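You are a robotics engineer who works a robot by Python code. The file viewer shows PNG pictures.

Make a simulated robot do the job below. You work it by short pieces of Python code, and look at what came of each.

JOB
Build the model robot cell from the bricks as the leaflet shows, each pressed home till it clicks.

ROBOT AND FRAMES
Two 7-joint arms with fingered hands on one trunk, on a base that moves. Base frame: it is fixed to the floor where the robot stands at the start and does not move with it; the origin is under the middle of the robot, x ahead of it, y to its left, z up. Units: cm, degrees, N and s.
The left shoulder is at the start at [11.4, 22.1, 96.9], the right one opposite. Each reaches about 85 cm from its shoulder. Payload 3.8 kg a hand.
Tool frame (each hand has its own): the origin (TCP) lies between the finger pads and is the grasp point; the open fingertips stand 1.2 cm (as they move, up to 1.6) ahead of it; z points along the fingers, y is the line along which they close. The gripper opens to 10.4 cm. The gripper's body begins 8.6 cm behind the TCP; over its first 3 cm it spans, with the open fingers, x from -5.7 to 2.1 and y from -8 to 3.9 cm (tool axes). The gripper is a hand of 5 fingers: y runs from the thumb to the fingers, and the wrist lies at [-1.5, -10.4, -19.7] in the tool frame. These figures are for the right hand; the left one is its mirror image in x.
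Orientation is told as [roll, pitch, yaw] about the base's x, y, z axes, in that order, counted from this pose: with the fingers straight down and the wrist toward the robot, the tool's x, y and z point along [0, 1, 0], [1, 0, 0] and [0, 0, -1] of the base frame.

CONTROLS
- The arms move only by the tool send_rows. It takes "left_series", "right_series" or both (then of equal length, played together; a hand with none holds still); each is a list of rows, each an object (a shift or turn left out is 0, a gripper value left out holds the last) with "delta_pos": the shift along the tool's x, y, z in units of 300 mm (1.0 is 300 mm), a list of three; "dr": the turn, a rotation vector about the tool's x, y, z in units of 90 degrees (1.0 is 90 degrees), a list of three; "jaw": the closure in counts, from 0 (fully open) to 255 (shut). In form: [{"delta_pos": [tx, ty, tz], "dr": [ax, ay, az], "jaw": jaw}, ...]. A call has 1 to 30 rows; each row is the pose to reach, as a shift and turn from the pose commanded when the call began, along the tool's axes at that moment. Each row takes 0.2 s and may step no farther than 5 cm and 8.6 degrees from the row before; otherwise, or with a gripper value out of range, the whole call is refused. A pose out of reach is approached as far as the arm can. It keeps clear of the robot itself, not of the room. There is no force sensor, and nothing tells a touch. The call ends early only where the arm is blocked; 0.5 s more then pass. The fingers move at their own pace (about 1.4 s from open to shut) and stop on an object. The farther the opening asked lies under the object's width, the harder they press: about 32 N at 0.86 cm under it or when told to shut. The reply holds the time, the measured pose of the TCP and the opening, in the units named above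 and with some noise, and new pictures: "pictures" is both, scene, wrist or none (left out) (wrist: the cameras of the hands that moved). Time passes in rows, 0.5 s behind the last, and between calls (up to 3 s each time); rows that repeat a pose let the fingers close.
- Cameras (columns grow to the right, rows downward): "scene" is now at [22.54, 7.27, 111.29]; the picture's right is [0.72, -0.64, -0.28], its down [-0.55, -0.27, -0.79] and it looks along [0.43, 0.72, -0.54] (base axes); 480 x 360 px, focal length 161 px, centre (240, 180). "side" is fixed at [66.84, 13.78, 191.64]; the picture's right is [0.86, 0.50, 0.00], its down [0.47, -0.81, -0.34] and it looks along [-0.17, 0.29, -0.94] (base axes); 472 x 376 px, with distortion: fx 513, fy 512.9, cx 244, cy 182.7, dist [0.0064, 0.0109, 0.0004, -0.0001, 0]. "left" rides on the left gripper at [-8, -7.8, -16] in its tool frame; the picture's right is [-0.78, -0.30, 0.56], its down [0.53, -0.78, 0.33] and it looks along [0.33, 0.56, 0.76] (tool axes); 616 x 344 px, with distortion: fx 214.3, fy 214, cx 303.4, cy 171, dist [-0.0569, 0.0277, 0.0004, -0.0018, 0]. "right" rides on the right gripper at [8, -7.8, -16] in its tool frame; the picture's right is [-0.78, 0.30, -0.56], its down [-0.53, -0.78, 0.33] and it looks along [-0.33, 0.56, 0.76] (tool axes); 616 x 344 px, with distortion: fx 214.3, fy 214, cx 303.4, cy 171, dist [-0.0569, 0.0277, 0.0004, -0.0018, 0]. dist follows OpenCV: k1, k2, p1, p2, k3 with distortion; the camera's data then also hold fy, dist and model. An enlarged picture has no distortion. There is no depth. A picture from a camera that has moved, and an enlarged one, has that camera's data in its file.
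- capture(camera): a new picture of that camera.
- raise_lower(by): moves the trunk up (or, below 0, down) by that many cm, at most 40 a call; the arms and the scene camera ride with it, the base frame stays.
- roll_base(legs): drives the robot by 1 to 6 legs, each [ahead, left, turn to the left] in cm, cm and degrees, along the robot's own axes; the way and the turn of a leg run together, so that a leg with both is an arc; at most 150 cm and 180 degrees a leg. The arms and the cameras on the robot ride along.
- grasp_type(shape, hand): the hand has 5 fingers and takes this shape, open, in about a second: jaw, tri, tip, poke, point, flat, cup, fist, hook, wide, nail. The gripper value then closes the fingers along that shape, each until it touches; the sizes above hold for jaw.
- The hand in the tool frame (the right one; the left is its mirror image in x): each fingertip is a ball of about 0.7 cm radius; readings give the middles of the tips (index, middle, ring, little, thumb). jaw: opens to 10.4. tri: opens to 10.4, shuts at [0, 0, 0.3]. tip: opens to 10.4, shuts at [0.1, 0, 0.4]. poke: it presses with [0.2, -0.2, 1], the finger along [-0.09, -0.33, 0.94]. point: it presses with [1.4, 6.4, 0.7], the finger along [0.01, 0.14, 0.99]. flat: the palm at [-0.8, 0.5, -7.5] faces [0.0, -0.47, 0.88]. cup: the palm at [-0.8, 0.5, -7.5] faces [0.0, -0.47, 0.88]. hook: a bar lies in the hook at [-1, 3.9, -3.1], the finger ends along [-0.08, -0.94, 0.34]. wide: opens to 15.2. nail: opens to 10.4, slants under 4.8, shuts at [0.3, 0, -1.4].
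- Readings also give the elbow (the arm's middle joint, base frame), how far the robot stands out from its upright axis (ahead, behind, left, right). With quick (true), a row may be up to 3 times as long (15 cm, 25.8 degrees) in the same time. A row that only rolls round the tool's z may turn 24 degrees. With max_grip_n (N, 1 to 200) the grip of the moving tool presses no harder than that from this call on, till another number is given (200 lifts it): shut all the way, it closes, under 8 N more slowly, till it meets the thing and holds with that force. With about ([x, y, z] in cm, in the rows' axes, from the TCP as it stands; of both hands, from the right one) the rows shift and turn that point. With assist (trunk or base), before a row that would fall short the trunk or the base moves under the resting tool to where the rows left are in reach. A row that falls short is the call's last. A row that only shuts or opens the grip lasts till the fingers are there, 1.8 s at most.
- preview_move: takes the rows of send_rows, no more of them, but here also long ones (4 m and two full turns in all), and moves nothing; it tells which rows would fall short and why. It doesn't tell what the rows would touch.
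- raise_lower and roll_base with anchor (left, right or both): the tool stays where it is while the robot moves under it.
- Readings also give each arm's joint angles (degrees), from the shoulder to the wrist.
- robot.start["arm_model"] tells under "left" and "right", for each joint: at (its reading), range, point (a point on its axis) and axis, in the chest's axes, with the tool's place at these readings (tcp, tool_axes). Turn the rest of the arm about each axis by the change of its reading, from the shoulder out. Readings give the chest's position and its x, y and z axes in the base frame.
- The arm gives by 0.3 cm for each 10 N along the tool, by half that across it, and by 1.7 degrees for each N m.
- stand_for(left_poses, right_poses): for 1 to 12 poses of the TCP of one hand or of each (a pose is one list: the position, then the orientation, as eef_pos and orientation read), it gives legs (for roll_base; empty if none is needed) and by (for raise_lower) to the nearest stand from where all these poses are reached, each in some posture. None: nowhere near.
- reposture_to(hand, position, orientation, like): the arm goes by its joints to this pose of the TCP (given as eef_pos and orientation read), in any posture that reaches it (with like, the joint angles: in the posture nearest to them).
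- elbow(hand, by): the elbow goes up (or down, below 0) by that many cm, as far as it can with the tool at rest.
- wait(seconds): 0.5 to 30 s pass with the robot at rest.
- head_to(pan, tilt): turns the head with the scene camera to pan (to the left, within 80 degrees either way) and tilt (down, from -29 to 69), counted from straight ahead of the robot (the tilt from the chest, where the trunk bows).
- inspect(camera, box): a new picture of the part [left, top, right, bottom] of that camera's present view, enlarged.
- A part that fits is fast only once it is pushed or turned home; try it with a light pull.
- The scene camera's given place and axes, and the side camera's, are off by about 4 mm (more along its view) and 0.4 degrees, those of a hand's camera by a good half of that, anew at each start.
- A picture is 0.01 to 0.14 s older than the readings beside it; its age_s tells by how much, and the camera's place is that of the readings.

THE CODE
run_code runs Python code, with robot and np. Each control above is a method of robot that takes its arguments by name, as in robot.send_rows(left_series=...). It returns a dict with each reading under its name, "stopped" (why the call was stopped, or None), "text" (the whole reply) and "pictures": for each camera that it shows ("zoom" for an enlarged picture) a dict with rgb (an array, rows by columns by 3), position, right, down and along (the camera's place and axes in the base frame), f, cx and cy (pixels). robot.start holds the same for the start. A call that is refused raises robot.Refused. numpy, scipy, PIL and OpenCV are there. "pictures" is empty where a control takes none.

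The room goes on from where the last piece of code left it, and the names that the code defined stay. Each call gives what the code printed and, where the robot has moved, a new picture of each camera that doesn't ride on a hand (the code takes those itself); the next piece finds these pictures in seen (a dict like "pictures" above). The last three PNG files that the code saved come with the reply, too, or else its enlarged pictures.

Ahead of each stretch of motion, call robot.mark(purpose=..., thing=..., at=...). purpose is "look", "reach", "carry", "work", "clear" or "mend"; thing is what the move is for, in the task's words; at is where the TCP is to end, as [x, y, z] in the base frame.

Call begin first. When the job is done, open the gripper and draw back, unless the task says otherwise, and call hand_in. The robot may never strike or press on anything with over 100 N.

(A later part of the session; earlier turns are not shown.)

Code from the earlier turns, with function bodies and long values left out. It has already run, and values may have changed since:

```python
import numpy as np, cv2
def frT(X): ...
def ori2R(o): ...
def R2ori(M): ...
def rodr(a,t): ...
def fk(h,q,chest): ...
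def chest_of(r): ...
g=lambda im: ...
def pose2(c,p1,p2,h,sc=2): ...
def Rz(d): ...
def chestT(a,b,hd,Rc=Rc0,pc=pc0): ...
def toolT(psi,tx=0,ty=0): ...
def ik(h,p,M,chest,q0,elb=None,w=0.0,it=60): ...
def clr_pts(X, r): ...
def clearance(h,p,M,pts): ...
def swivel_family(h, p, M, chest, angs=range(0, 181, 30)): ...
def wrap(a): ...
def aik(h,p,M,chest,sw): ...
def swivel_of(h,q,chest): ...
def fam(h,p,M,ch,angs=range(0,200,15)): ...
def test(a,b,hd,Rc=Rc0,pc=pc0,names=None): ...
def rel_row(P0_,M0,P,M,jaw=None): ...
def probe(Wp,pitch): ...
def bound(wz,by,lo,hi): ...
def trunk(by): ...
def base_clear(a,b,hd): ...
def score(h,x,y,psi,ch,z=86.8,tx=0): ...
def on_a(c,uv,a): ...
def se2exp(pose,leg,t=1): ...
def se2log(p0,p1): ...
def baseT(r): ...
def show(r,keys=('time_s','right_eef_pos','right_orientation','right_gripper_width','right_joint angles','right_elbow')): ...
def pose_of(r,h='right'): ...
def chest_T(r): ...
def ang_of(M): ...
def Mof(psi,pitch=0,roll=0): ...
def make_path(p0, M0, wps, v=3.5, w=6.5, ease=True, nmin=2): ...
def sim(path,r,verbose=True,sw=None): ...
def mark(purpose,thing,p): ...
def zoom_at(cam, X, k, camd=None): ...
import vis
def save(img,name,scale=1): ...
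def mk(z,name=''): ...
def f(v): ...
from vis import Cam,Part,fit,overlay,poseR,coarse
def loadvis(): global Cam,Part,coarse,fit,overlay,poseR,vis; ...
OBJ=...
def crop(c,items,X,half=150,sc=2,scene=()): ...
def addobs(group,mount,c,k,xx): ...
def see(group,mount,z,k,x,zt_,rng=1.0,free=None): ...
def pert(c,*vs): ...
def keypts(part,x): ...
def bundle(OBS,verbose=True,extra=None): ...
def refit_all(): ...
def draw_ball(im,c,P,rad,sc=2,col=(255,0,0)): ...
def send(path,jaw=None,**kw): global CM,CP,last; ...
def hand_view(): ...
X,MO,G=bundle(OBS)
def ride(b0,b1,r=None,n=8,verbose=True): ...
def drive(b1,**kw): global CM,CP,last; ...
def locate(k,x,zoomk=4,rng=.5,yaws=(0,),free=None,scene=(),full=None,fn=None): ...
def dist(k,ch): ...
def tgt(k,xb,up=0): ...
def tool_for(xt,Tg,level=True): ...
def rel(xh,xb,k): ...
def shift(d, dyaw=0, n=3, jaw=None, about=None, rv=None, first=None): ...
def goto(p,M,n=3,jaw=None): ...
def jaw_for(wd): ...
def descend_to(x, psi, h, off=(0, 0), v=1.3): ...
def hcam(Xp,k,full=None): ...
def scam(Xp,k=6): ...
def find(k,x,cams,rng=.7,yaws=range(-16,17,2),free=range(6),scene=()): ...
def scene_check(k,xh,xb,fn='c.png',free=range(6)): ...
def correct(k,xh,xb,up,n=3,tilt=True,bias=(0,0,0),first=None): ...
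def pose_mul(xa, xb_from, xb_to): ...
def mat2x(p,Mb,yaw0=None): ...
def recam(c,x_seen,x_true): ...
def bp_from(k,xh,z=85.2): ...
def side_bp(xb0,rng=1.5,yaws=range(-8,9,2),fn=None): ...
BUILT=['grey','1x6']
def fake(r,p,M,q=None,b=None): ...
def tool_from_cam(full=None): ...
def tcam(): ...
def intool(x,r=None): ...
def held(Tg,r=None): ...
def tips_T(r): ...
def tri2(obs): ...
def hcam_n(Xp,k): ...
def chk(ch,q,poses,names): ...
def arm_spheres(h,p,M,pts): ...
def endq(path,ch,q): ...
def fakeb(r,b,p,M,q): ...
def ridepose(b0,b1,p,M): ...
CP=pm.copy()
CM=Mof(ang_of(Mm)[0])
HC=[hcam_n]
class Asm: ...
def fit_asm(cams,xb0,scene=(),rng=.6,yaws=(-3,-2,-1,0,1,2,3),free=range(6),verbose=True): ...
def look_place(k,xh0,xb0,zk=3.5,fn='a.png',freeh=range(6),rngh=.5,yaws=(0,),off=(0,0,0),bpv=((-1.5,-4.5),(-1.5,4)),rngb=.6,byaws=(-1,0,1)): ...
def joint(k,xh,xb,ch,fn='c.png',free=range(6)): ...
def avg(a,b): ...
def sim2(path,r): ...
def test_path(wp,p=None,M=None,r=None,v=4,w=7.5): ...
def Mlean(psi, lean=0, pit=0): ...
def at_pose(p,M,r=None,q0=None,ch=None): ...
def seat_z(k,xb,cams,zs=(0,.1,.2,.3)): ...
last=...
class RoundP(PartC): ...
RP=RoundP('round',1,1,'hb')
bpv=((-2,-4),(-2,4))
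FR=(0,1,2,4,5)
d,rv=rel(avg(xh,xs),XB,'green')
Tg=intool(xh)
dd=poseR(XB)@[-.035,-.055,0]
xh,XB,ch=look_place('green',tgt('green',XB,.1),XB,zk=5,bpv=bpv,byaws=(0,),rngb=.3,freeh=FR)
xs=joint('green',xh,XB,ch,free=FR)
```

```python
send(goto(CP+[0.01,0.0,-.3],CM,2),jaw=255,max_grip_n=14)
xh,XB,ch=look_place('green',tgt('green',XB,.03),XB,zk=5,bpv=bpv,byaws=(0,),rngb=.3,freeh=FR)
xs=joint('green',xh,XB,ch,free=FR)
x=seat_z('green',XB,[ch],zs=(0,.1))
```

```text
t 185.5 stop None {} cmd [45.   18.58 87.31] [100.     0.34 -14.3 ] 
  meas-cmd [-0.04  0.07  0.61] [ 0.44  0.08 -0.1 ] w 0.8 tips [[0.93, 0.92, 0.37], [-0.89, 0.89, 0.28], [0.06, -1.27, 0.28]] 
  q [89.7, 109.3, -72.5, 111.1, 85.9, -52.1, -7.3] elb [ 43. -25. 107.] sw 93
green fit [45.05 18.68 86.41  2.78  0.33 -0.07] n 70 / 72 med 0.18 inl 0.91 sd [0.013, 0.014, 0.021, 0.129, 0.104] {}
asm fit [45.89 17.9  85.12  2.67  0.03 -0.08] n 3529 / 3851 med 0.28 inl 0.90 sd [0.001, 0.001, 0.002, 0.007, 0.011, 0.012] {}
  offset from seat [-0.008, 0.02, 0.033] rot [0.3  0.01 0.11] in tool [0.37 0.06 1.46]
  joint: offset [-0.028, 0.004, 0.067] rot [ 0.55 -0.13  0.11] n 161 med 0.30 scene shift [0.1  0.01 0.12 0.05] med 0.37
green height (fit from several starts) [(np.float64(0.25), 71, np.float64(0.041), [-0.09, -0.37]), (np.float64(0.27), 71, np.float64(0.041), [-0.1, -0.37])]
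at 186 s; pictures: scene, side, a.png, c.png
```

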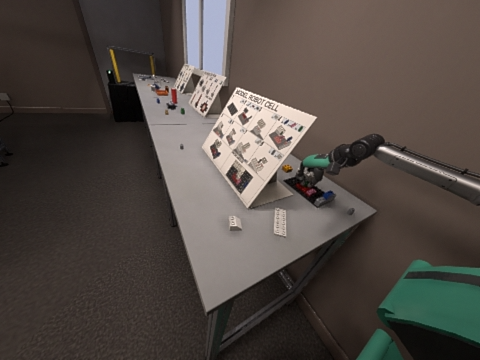

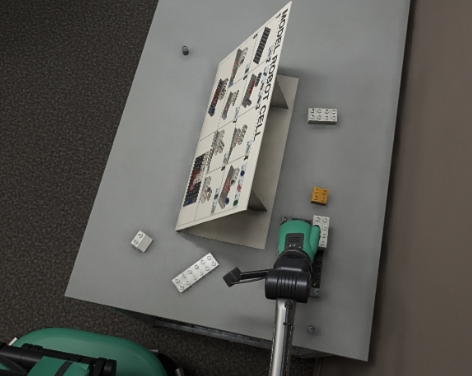

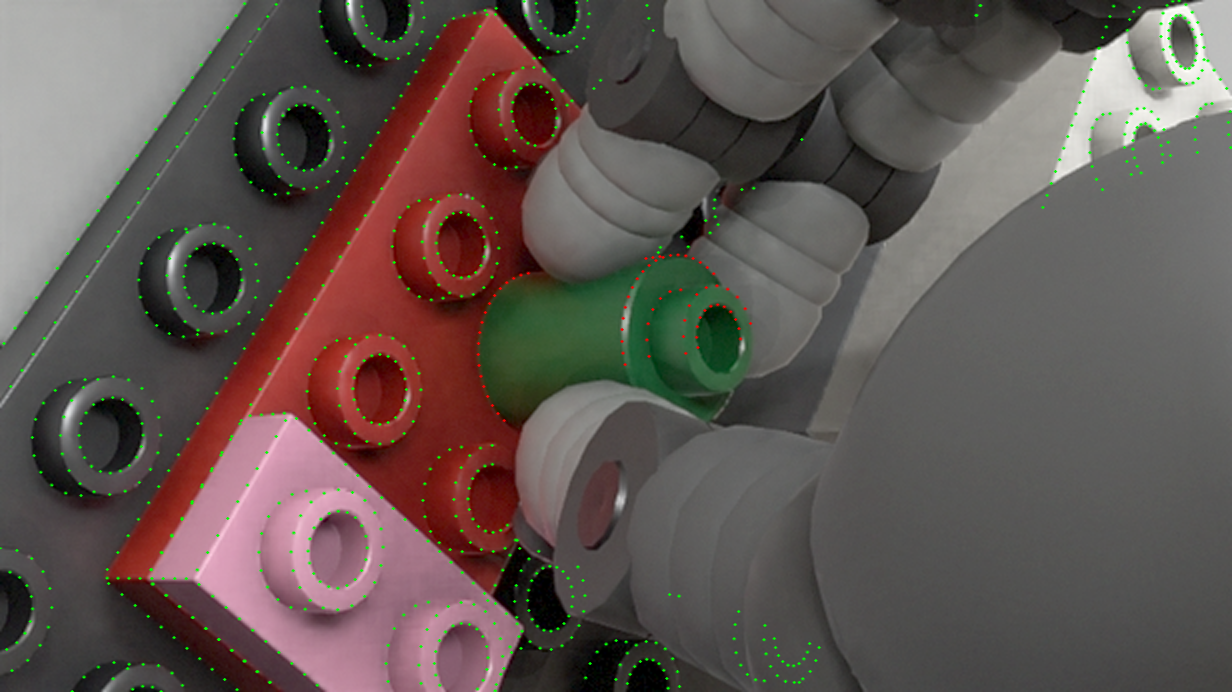

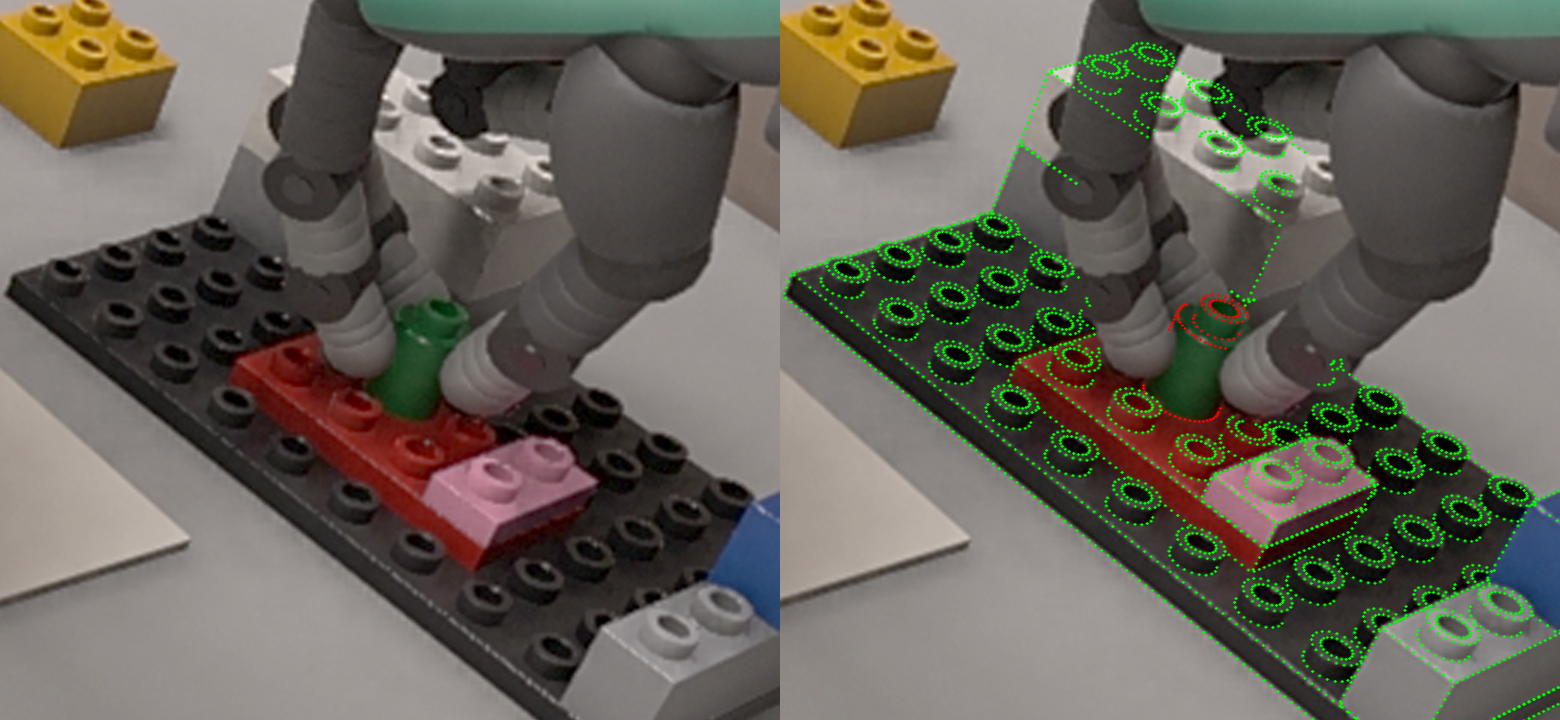

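```python
pm,Mm=pose_of(last)
mark('work','green round brick',pm+[0,0,.25])
pe=np.array([CP[0],CP[1],pm[2]+.3])
send(goto(pe,CM,3))
def look_pull(k,xb,zk,bpv,freeh):
    ch=HC[0](tgt(k,xb,.7*OBJ[k][0].H(vis.D))[:3],zk);cb=[ch]+[HC[0](xb[:3]+[dx,dy,1],3.5) for dx,dy in bpv];A=Asm(BUILT);best=None
    for tx,ty in ((0,0),(1.5,0),(-1.5,0),(0,1.5),(0,-1.5)):
        x0=np.r_[xb[:2],85.3,xb[3],tx,ty];sc=[(OBJ[k][0],tgt(k,x0))]
        x0=coarse(cb,A,x0,rng=.3,step=.1,yaws=(-1,0,1),scene=sc)
        x,info=fit(cb,A,x0,free=range(6),ws=(.15,.12,.1,.07,.06,.05),scene=sc,verbose=False)
        if best is None or info['med']<best[1]['med']-.02:best=(x,info)
        if best[1]['med']<.33:break
    print('plate',best[0],'med %.2f'%best[1]['med'])
    x=seat_z(k,best[0],[ch],zs=(0,.15));save(overlay(ch,[(OBJ[k][0],x),(A,best[0])]),'a.png');return best[0]
XB2=look_pull('green',XB,5,bpv,FR)
```

```text
t 186.6 stop None {} cmd [45.   18.58 88.22] [100.     0.34 -14.3 ] 
  meas-cmd [-0.16 -0.01 -0.02] [-0.09  0.19 -0.01] w 0.81 tips [[0.93, 0.92, 0.37], [-0.89, 0.89, 0.28], [0.06, -1.27, 0.28]] 
  q [89.8, 109.3, -71.9, 111.1, 86.4, -53.1, -7.6] elb [ 43. -25. 107.] sw 93
plate [45.77 18.05 85.18  1.4   0.39 -0.03] med 0.26
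green height (fit from several starts) [(np.float64(0.21), 73, np.float64(0.05), [0.49, -0.57]), (np.float64(0.2), 72, np.float64(0.051), [0.48, -0.58])]
at 187 s; pictures: scene, side, a.png
```

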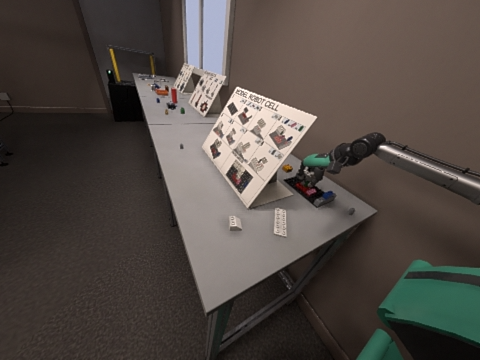

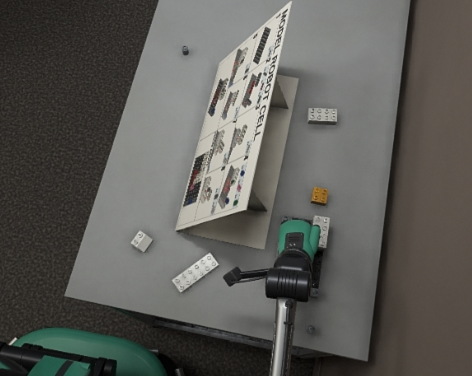

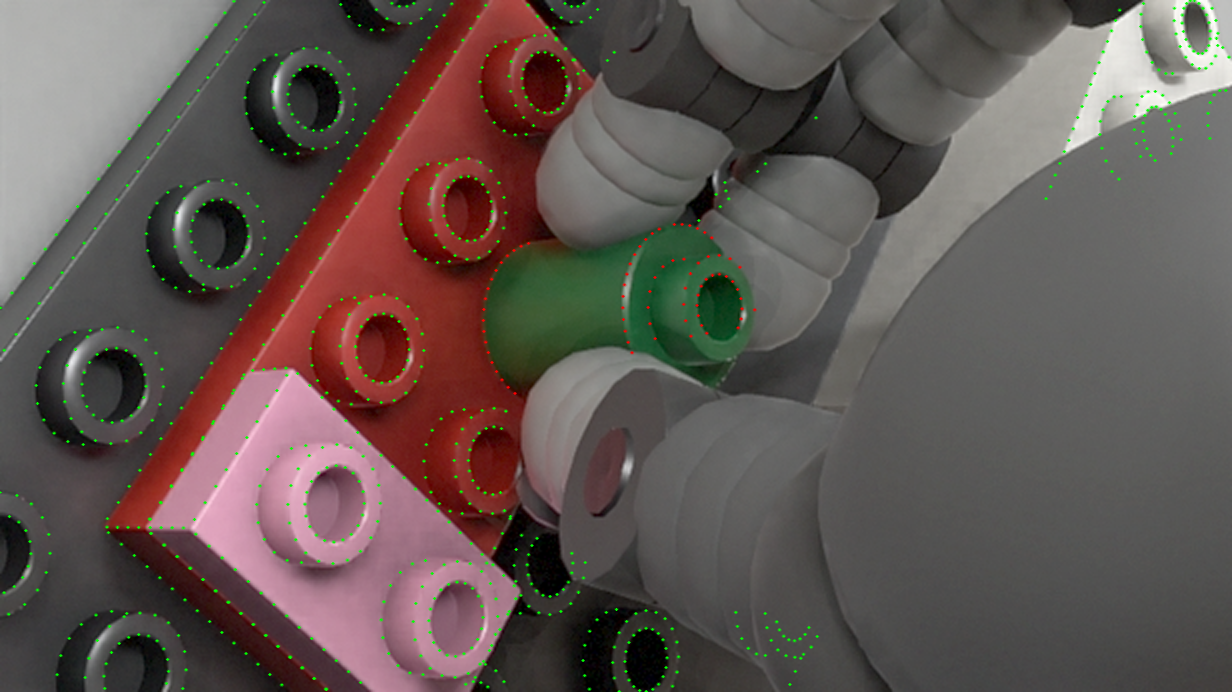

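```python
BUILT.append('green');XB=np.r_[45.8,18.0,85.2,1.4,0,0]
xr=X['greyRB'];Mr=Mof(93);pr_=xr[:3]+[0,0,1.3]-Mr@[0.02,.0,.37];print(pr_)
mark('clear','green round brick',CP+[0,0,4])
send([(CP+[0,0,-.04],CM)],jaw=jaw_for(2.4))
an=ang_of(CM)
path=make_path(CP,CM,[(CP[0],CP[1],90.6,*an),(45.6,16.8,93.3,99,0,-12),(49,8.5,93.6,95,0,-3),(pr_[0],pr_[1]+.2,92.2,93,0,0),(pr_[0],pr_[1],pr_[2]+3.7,93,0,0)],v=2.6);o=sim2(path,last);print(len(path),o)
jl=[jaw_for(2.4)]*3+[jaw_for(3.4)]*(len(path)-3)
mark('reach','grey round brick',pr_)
send(path,jaw=jl,max_grip_n=200)
cs=[hcam(xr[:3]+[0,0,1.2],6) for i in range(2)]
xr1=find('greyRB',xr,cs,rng=.8,yaws=(0,),free=(0,1,2))
cb=[hcam(XB[:3]+[0,-5,2],3),hcam(XB[:3]+[0,0,1],3)]
xb2,info=fit_asm(cb,XB,rng=.5,yaws=(-1,0,1))
x=seat_z('green',xb2,[hcam(tgt('green',xb2,1)[:3],6)],zs=(0,))
save(overlay(cs[0],[(RP,xr1)]),'a.png')
```

```text
[50.47  3.7  86.89]
t 188.2 stop None {} cmd [45.   18.58 88.18] [100.     0.34 -14.3 ] 
  meas-cmd [-0.14  0.    0.05] [-0.09  0.19  0.09] w 2.27 tips [[0.89, 1.71, 0.36], [-0.95, 1.76, 0.25], [0.13, -1.89, 0.3]] 
  q [89.8, 109.3, -71.9, 111.0, 86.4, -53.0, -7.6] elb [ 43. -25. 107.] sw 93
10 (array([ 6.2, 19.2,  7.2]), array([ 90., 109., -78., 108.,  87., -66., -27.]), array([101., 132., -67., 111., 112., -55.,  -8.]), np.float64(0.01))
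t 190.7 stop None {} cmd [50.47  3.7  90.59] [93.  0.  0.] 
  meas-cmd [-0.05  0.   -0.05] [-0.2   0.09 -0.  ] w 3.23 tips [[0.9, 2.34, 0.42], [-0.89, 2.23, 0.4], [-0.03, -2.36, 0.24]] 
  q [101.8, 132.1, -78.2, 109.4, 111.0, -63.8, -26.1] elb [ 39. -36. 106.] sw 88
greyRB fit [50.34  3.75 85.42 -0.    0.    0.  ] n 318 / 326 med 0.27 inl 0.88 sd [0.007, 0.007, 0.018] {}
asm fit [45.84 18.12 85.18  1.3   0.05  0.06] n 7093 / 7316 med 0.29 inl 0.87 sd [0.001, 0.003, 0.003, 0.006, 0.01, 0.012] {}
green height (fit from several starts) [(np.float64(0.34), 154, np.float64(0.066), [1.46, -0.3])]
at 191 s; pictures: scene, side, a.png
```

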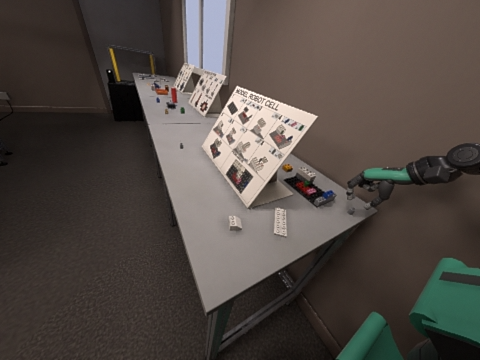

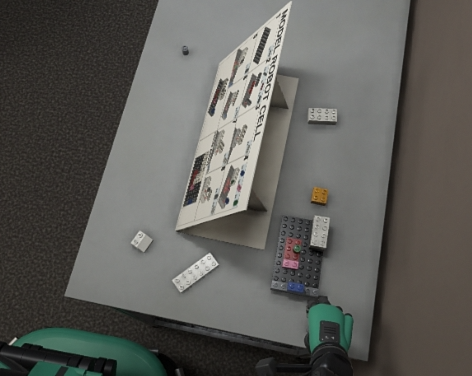

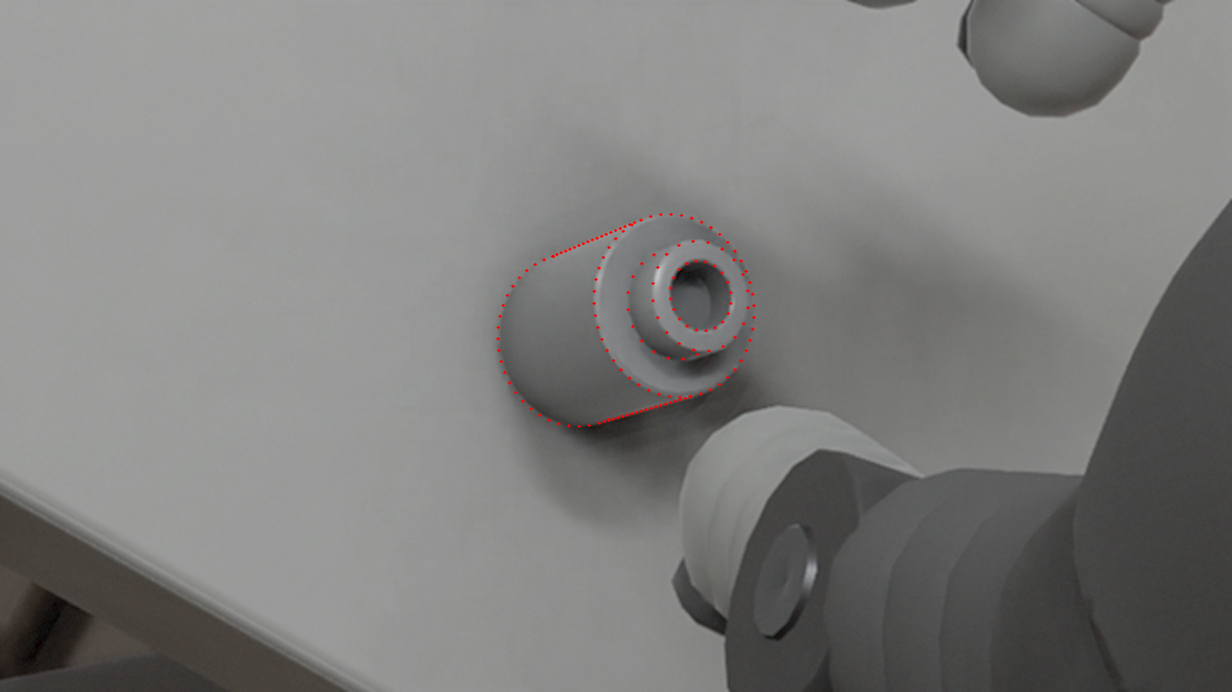

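```python
def on_height(x,c,z):
    x=x.copy();x[:3]=c.pos+(x[:3]-c.pos)*(z-c.pos[2])/(x[2]-c.pos[2]);return x
xr2=on_height(xr1,cs[0],85.22);print(xr2)
p_,M_=tcam()
d=(xr2[:3]+[0,0,1.28])-(p_+M_@[0.02,.0,.37]);print(d)
p1=CP+d+[0,0,.05];an=ang_of(CM)
path=make_path(CP,CM,[(p1[0],p1[1],p1[2]+2.3,*an),(*p1,*an)],v=1.1)
mark('reach','grey round brick',p1)
send(path+[path[-1]],jaw=[jaw_for(3.4)]*len(path)+[255],max_grip_n=7)
c=hcam(xr2[:3]+[0,0,1.2],6)
xr3=find('greyRB',xr2,[c],rng=.4,yaws=(0,),free=FR)
p_,M_=tcam();print('axis point in tool',M_.T@(xr3[:3]+poseR(xr3)@[0,0,1.3]-p_),last['right_fingertips'])
save(overlay(c,[(RP,xr3)]),'a.png')
```

```text
[50.41  3.83 85.22 -0.    0.    0.  ]
[ 0.01  0.02 -3.62]
t 193.5 stop None {} cmd [50.48  3.73 87.02] [93.  0.  0.] 
  meas-cmd [-0.05  0.15 -0.09] [-0.2   0.09 -0.  ] w 0.89 tips [[0.87, 1.1, 0.43], [-0.78, 1.1, 0.42], [0.0, -1.25, 0.36]] 
  q [101.9, 132.4, -84.1, 110.1, 109.8, -58.5, -27.8] elb [ 38. -36. 106.] sw 91
greyRB fit [50.2   3.94 85.37 -0.   -0.97 -0.12] n 102 / 104 med 0.26 inl 0.77 sd [0.01, 0.013, 0.024, 0.114, 0.102] {}
axis point in tool [0.13 0.07 0.27] [[0.87, 1.1, 0.43], [-0.78, 1.1, 0.42], [-2.51, -0.67, -5.73], [-3.57, -0.8, -6.32], [0.0, -1.25, 0.36]]
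at 194 s; pictures: scene, side, a.png
```

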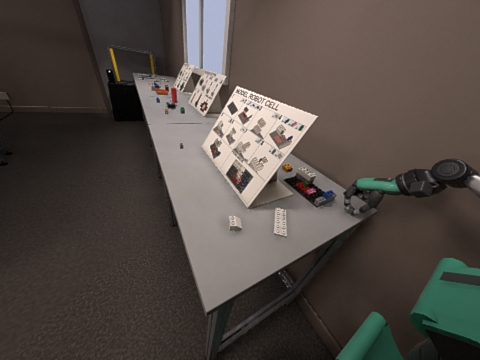

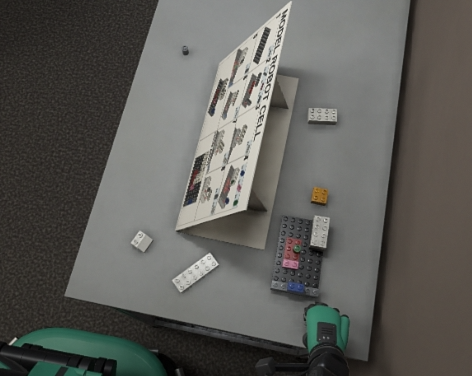

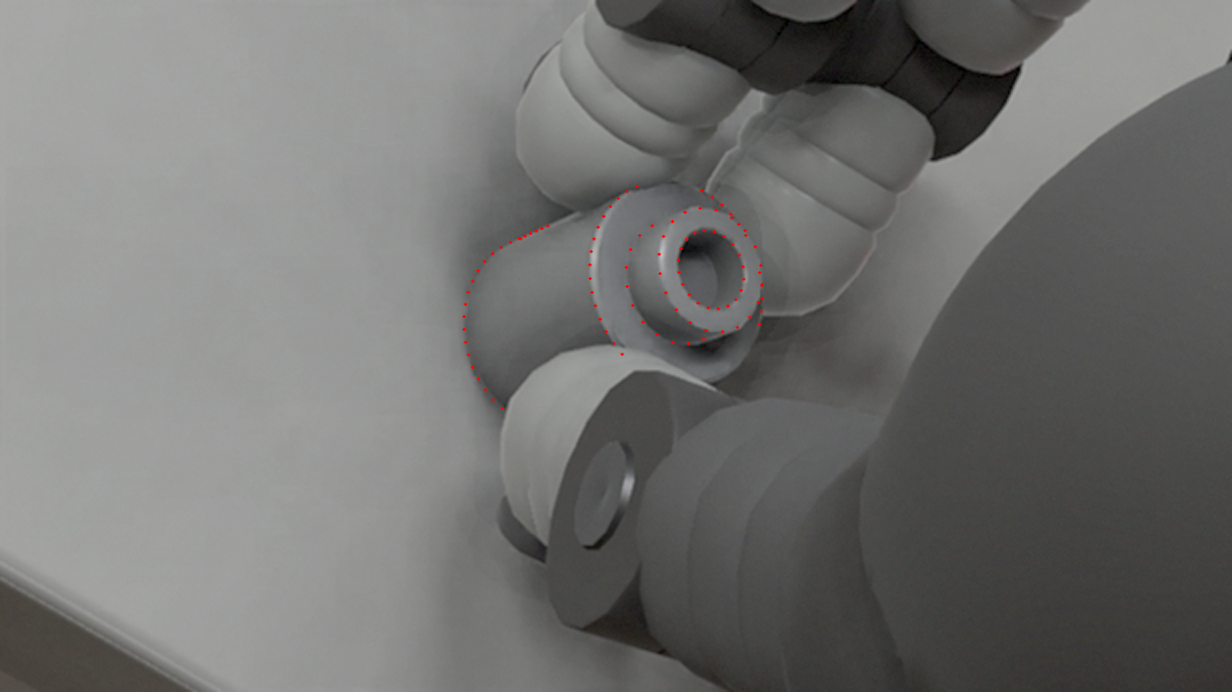

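```python
Tg=intool(on_height(xr3,c,85.23));XB=np.r_[45.84,18.05,85.2,1.3,0,0]
xt=tgt('greyRB',XB,1.2);pt=xt[:3]-CM@Tg[0];an=ang_of(CM);print(pt,an)
wp=[(CP[0],CP[1]+.2,90.2,*an),(49.3,9,93.4,*an),(45.6,17,93.4,*an),(pt[0],pt[1],92.5,*an)]
path=make_path(CP,CM,wp,v=2.8);path+=make_path(*path[-1],[(*pt,*an)],v=.8);print(len(path),sim2(path,last))
mark('carry','grey round brick',pt)
send(path)
xh,XB,ch=look_place('greyRB',held(Tg),XB,zk=5,bpv=bpv,freeh=FR)
xs=joint('greyRB',xh,XB,ch,free=FR)
x=seat_z('green',XB,[ch],zs=(0,))
```

```text
[45.09 18.72 91.29] [93.  0.  0.]
13 (array([ 6.2, 19.1,  6. ]), array([ 92., 106., -82., 102.,  99., -65., -27.]), array([102., 132., -67., 110., 111., -61.,  -5.]), np.float64(0.01))
t 197.1 stop None {} cmd [45.09 18.72 91.29] [93.  0.  0.] 
  meas-cmd [-0.19  0.03 -0.02] [-0.2   0.09 -0.  ] w 0.67 tips [[0.95, 1.05, 0.38], [-0.87, 0.93, 0.39], [-0.06, -1.1, 0.29]] 
  q [92.4, 106.7, -68.9, 102.4, 98.8, -60.6, -5.3] elb [ 43. -24. 106.] sw 88
greyRB fit [44.94 18.9  89.57 -0.14 -1.24 -0.71] n 84 / 86 med 0.12 inl 0.94 sd [0.006, 0.007, 0.015, 0.056, 0.051] {}
asm fit [45.74 17.98 85.19  1.19 -0.02  0.  ] n 4631 / 5021 med 0.22 inl 0.89 sd [0.001, 0.001, 0.001, 0.004, 0.011, 0.01] {}
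  offset from seat [0.027, 0.13, 1.199] rot [-1.21 -0.73 -1.32] in tool [0.01 0.14 1.63]
  joint: offset [0.083, 0.197, 1.051] rot [-1.51 -0.39 -1.32] n 180 med 0.29 scene shift [ 0.13 -0.03  0.05  0.07] med 0.37
green height (fit from several starts) [(np.float64(0.4), 120, np.float64(0.054), [0.69, -0.51])]
at 197 s; pictures: scene, side, a.png, c.png
```

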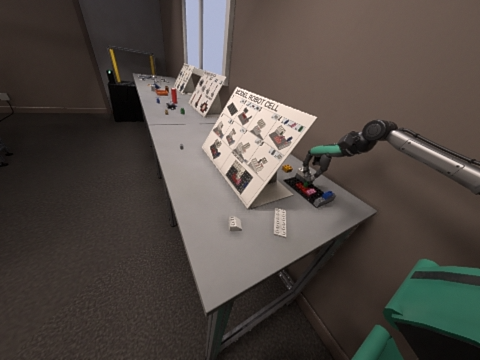

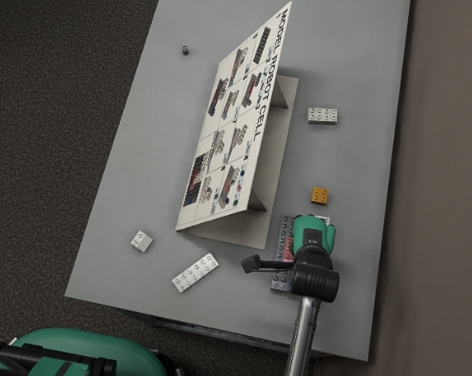

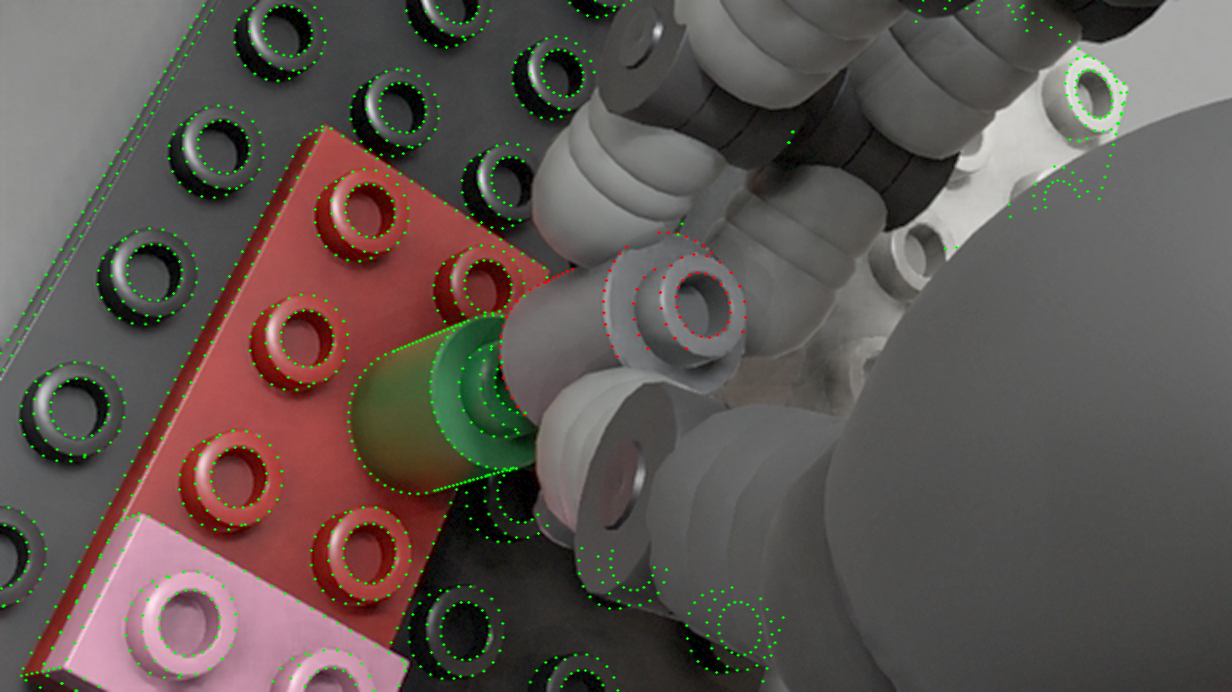

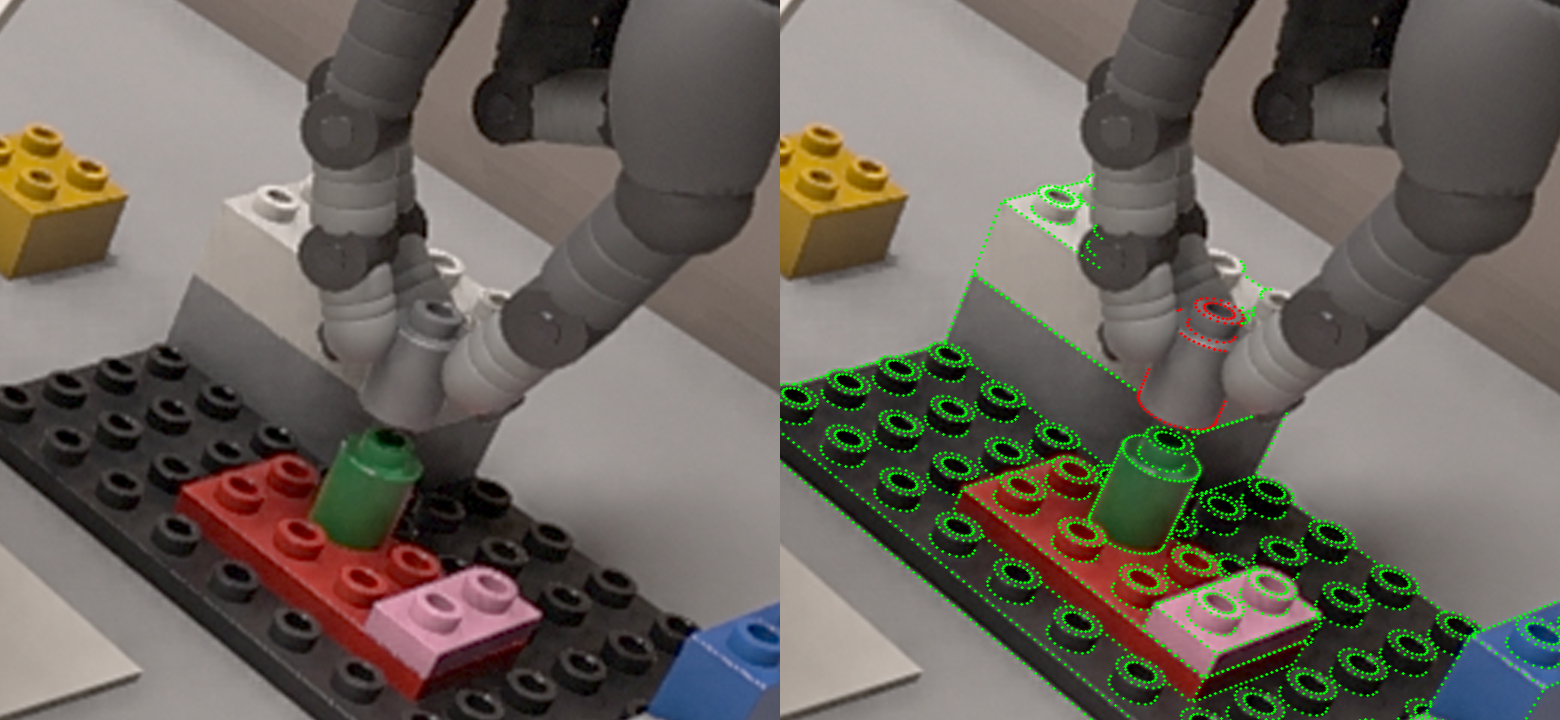

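```python
Tg=intool(xh)
mark('carry','grey round brick',CP+[-.08,-.2,-.75])
correct('greyRB',xs,XB,0.66,bias=(0,-.3,0))
xh,XB,ch=look_place('greyRB',held(Tg),XB,zk=5,bpv=bpv,byaws=(0,),rngb=.3,freeh=FR)
xs=joint('greyRB',xh,XB,ch,free=FR);Tg=intool(xh)
```

```text
t 198.0 stop None {} cmd [45.02 18.47 90.89] [93.   -1.52  0.01] 
  meas-cmd [-0.05  0.05 -0.07] [-0.02  0.09  0.  ] w 0.71 tips [[0.95, 1.05, 0.38], [-0.87, 0.93, 0.39], [-0.06, -1.1, 0.29]] 
  q [92.5, 108.5, -70.4, 104.0, 99.5, -57.5, -5.8] elb [ 43. -25. 107.] sw 89
greyRB fit [44.98 18.7  89.22 -0.2  -0.13 -0.68] n 89 / 89 med 0.15 inl 0.89 sd [0.006, 0.008, 0.016, 0.07, 0.059] {}
asm fit [45.82 17.98 85.19  1.14 -0.01  0.1 ] n 4464 / 4912 med 0.23 inl 0.90 sd [0.001, 0.001, 0.001, 0.004, 0.01, 0.011] {}
  offset from seat [-0.033, -0.06, 0.842] rot [-0.12 -0.78 -1.34] in tool [-0.    0.14  1.64]
  joint: offset [0.017, 0.002, 0.716] rot [-0.41 -0.52 -1.34] n 184 med 0.27 scene shift [ 0.06 -0.02  0.03  0.14] med 0.35
at 198 s; pictures: scene, side, a.png, c.png
```

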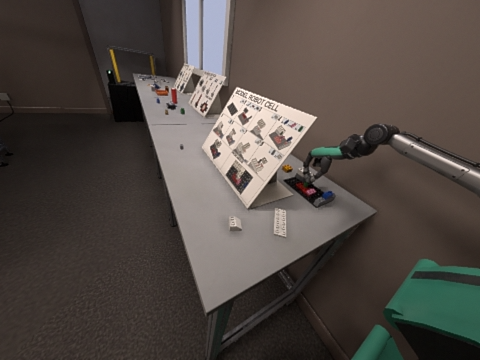

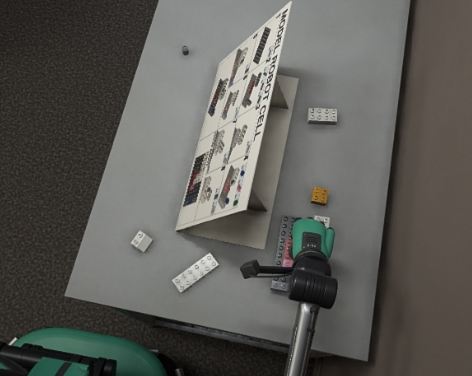

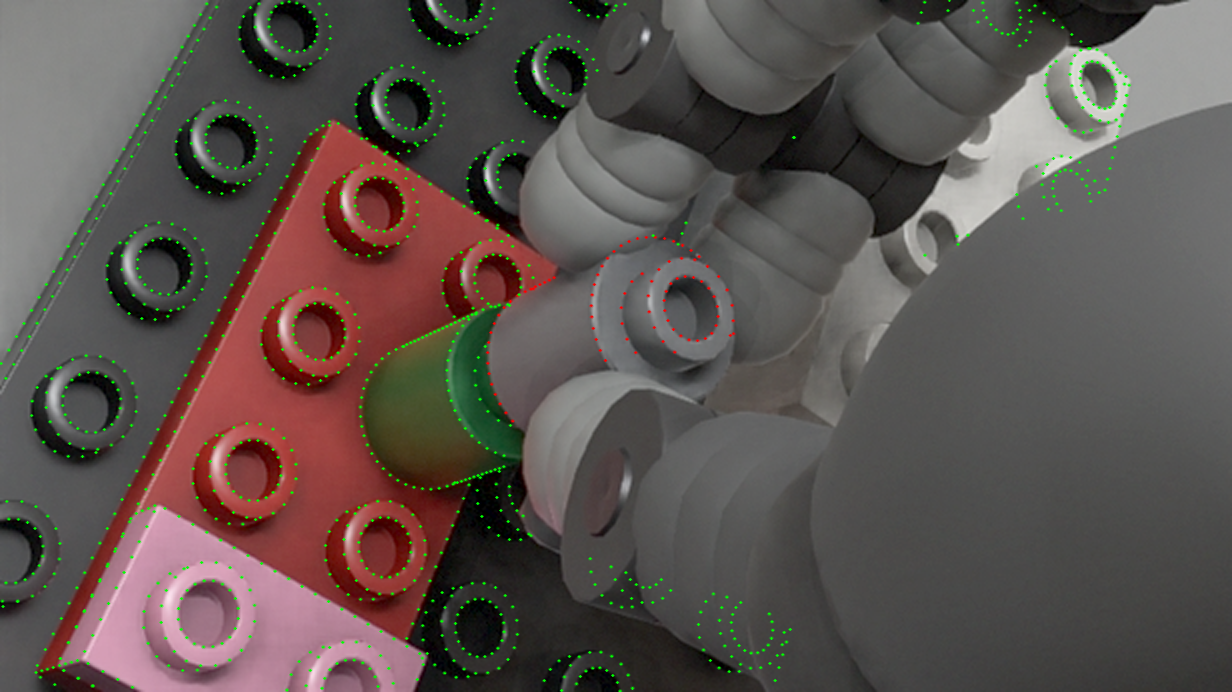

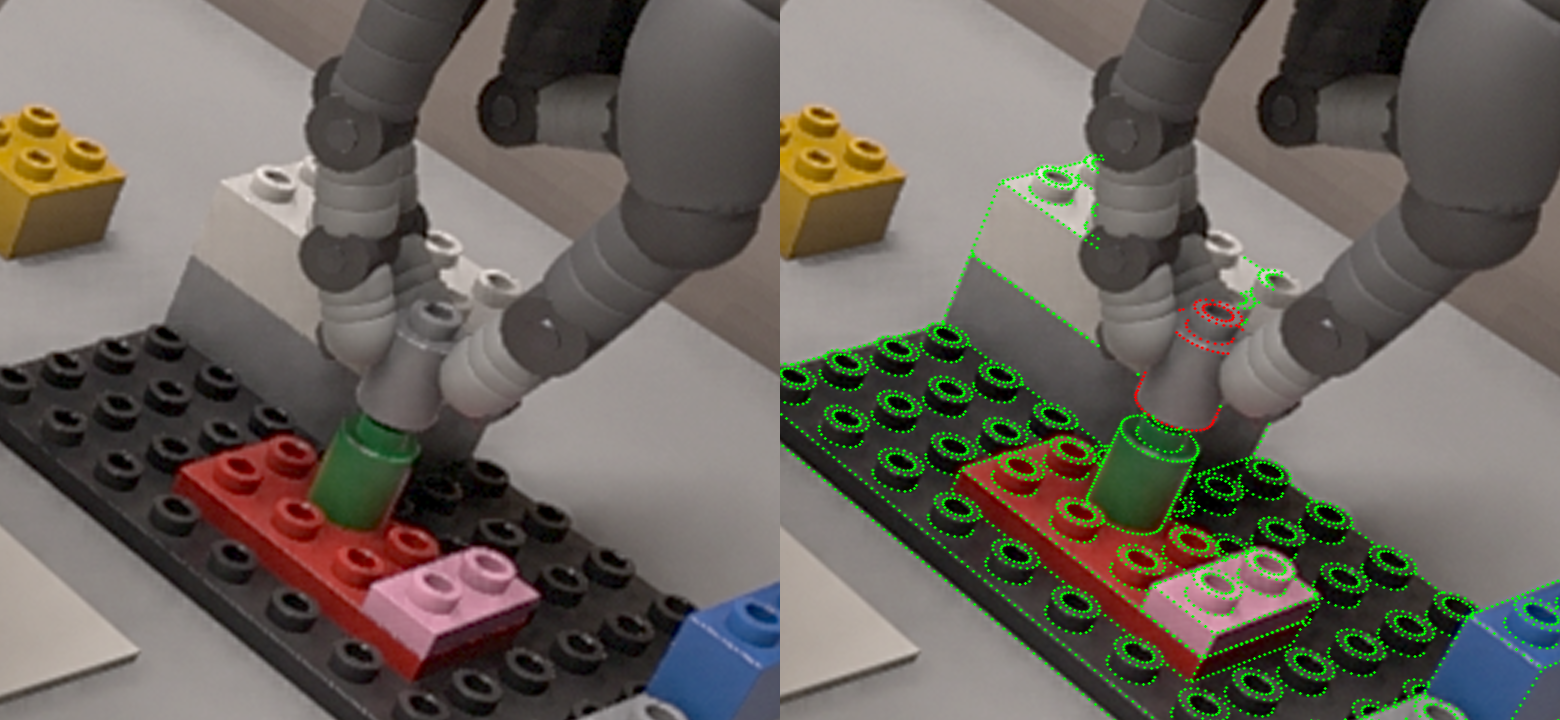

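```python
send(goto(CP+[0,0,-.47],CM,3))
xh,XB,ch=look_place('greyRB',held(Tg),XB,zk=5,bpv=bpv,byaws=(0,),rngb=.3,freeh=FR)
xs=joint('greyRB',xh,XB,ch,free=FR)
```

```text
t 198.8 stop None {} cmd [45.02 18.47 90.42] [93.   -1.52  0.01] 
  meas-cmd [-0.13  0.04  0.06] [-0.02  0.09 -0.1 ] w 0.72 tips [[0.95, 1.05, 0.38], [-0.87, 0.93, 0.39], [-0.06, -1.1, 0.29]] 
  q [92.3, 108.7, -70.9, 104.2, 99.5, -56.8, -5.8] elb [ 43. -25. 107.] sw 90
greyRB fit [44.92 18.73 88.9  -0.18 -0.13 -0.88] n 87 / 88 med 0.15 inl 0.89 sd [0.006, 0.008, 0.016, 0.071, 0.062] {}
asm fit [45.79 17.99 85.26  1.18 -0.07 -0.07] n 4262 / 4713 med 0.23 inl 0.90 sd [0.001, 0.001, 0.001, 0.004, 0.01, 0.011] {}
  offset from seat [-0.056, -0.045, 0.463] rot [-0.04 -0.82 -1.36] in tool [-0.    0.15  1.62]
  joint: offset [-0.011, 0.008, 0.35] rot [-0.36 -0.6  -1.36] n 181 med 0.29 scene shift [ 0.07 -0.06  0.    0.05] med 0.36
at 199 s; pictures: scene, side, a.png, c.png
```

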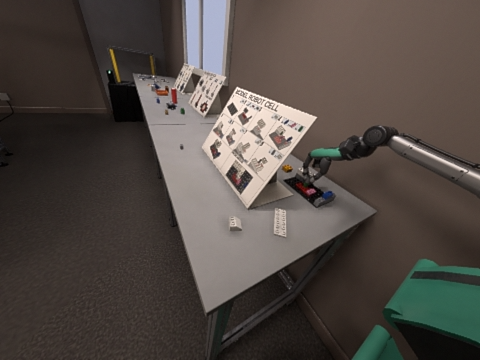

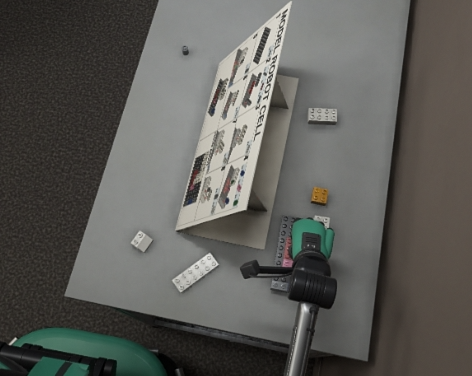

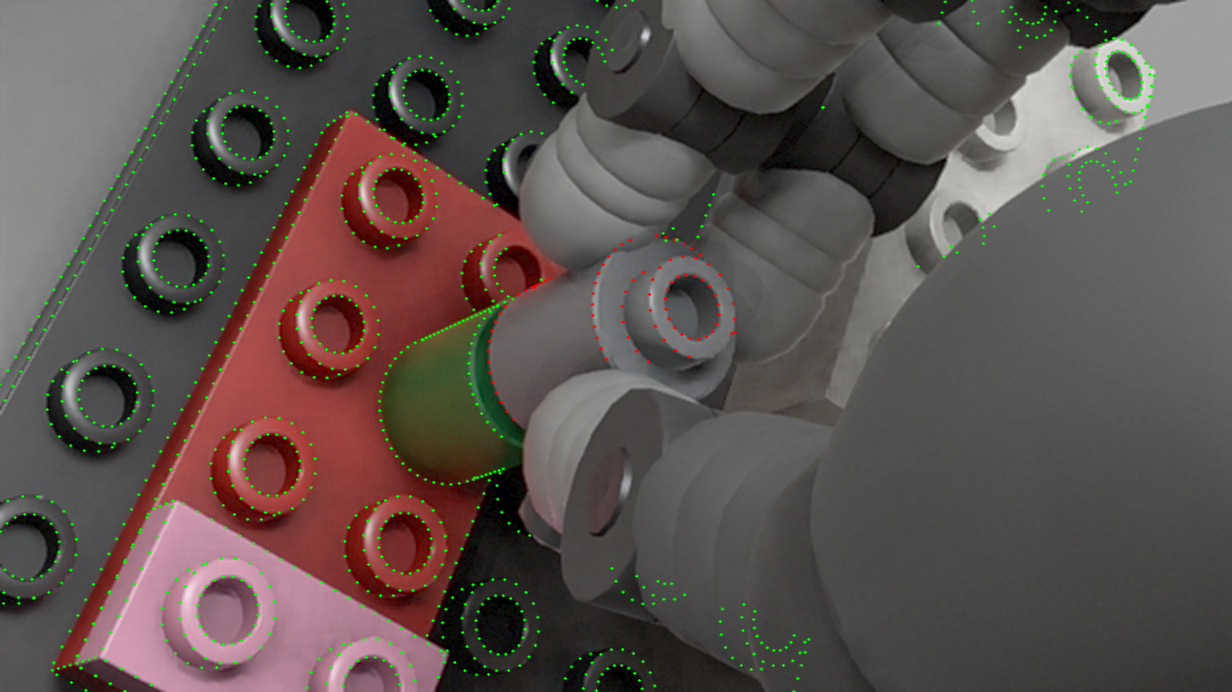

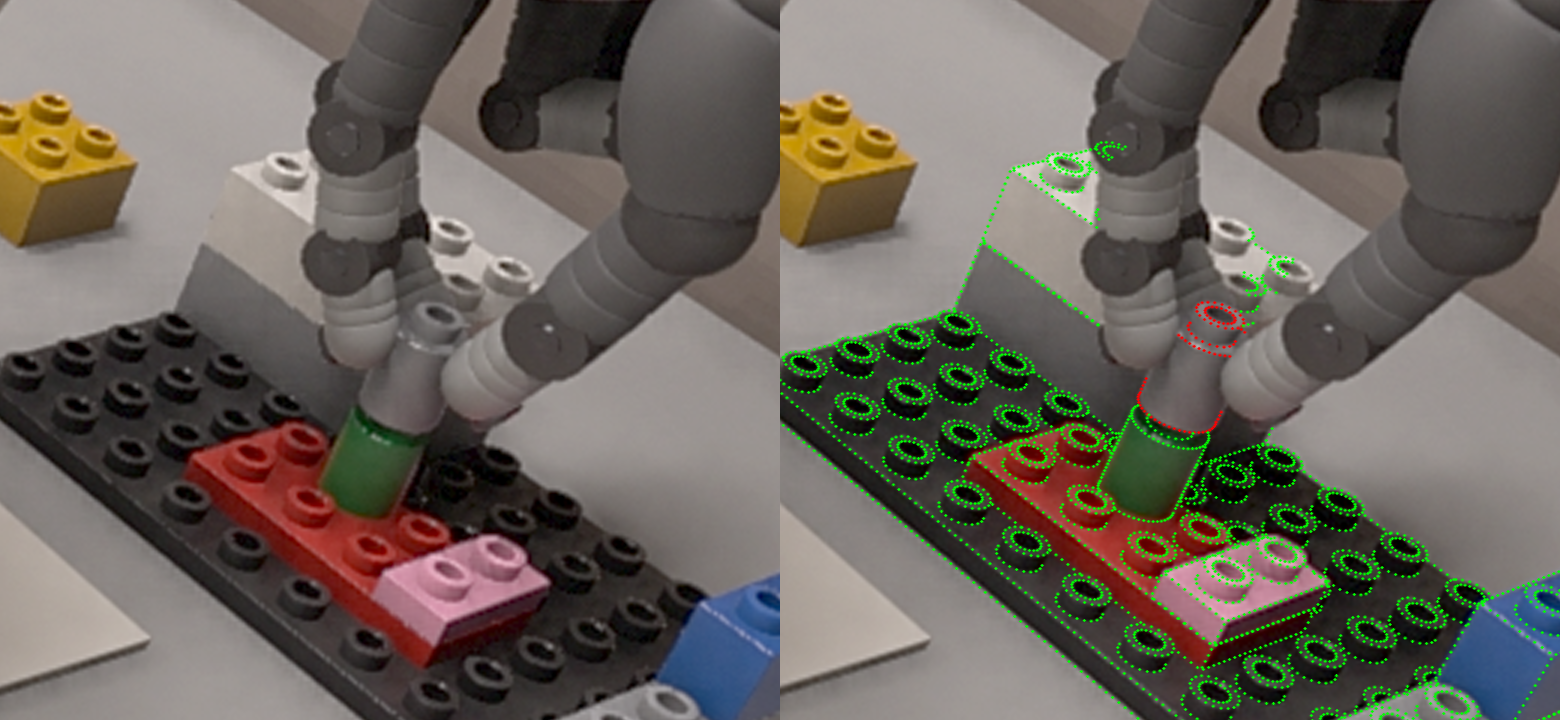

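```python
mark('work','grey round brick',CP+[0,0,-.35])
send(goto(CP+[0.01,-.03,-1.0],CM,5),jaw=255,max_grip_n=13)
xh,XB,ch=look_place('greyRB',tgt('greyRB',XB,.1),XB,zk=5,bpv=bpv,byaws=(0,),rngb=.3,freeh=FR)
xs=joint('greyRB',xh,XB,ch,free=FR)
x=seat_z('greyRB',XB,[ch],zs=(0,.1));x=seat_z('green',XB,[ch],zs=(0,))
```

```text
t 200.0 stop None {} cmd [45.03 18.44 89.42] [93.   -1.52  0.01] 
  meas-cmd [-0.01  0.17  0.48] [ 0.48  0.02 -0.1 ] w 0.74 tips [[0.88, 0.95, 0.38], [-0.92, 1.0, 0.27], [-0.06, -1.07, 0.17]] 
  q [93.4, 109.1, -72.2, 104.5, 99.3, -56.1, -6.0] elb [ 43. -25. 106.] sw 90
greyRB fit [44.87 18.55 88.42  1.18  0.2   0.35] n 84 / 85 med 0.17 inl 0.89 sd [0.008, 0.011, 0.02, 0.097, 0.082] {}
asm fit [45.76 17.86 85.08  1.26 -0.05  0.02] n 4213 / 4704 med 0.24 inl 0.89 sd [0.001, 0.001, 0.001, 0.005, 0.011, 0.011] {}
  offset from seat [-0.073, -0.084, 0.165] rot [ 0.25  0.34 -0.09] in tool [0.11 0.13 1.47]
  joint: offset [-0.014, -0.009, 0.019] rot [-0.03  0.64 -0.09] n 176 med 0.33 scene shift [0.05 0.02 0.19 0.01] med 0.36
greyRB height (fit from several starts) [(np.float64(0.27), 82, np.float64(0.008), [0.01, 0.44]), (np.float64(0.27), 82, np.float64(0.007), [0.01, 0.44])]
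green height (fit from several starts) [(np.float64(0.34), 85, np.float64(0.039), [-0.2, -0.27])]
at 200 s; pictures: scene, side, a.png, c.png
```

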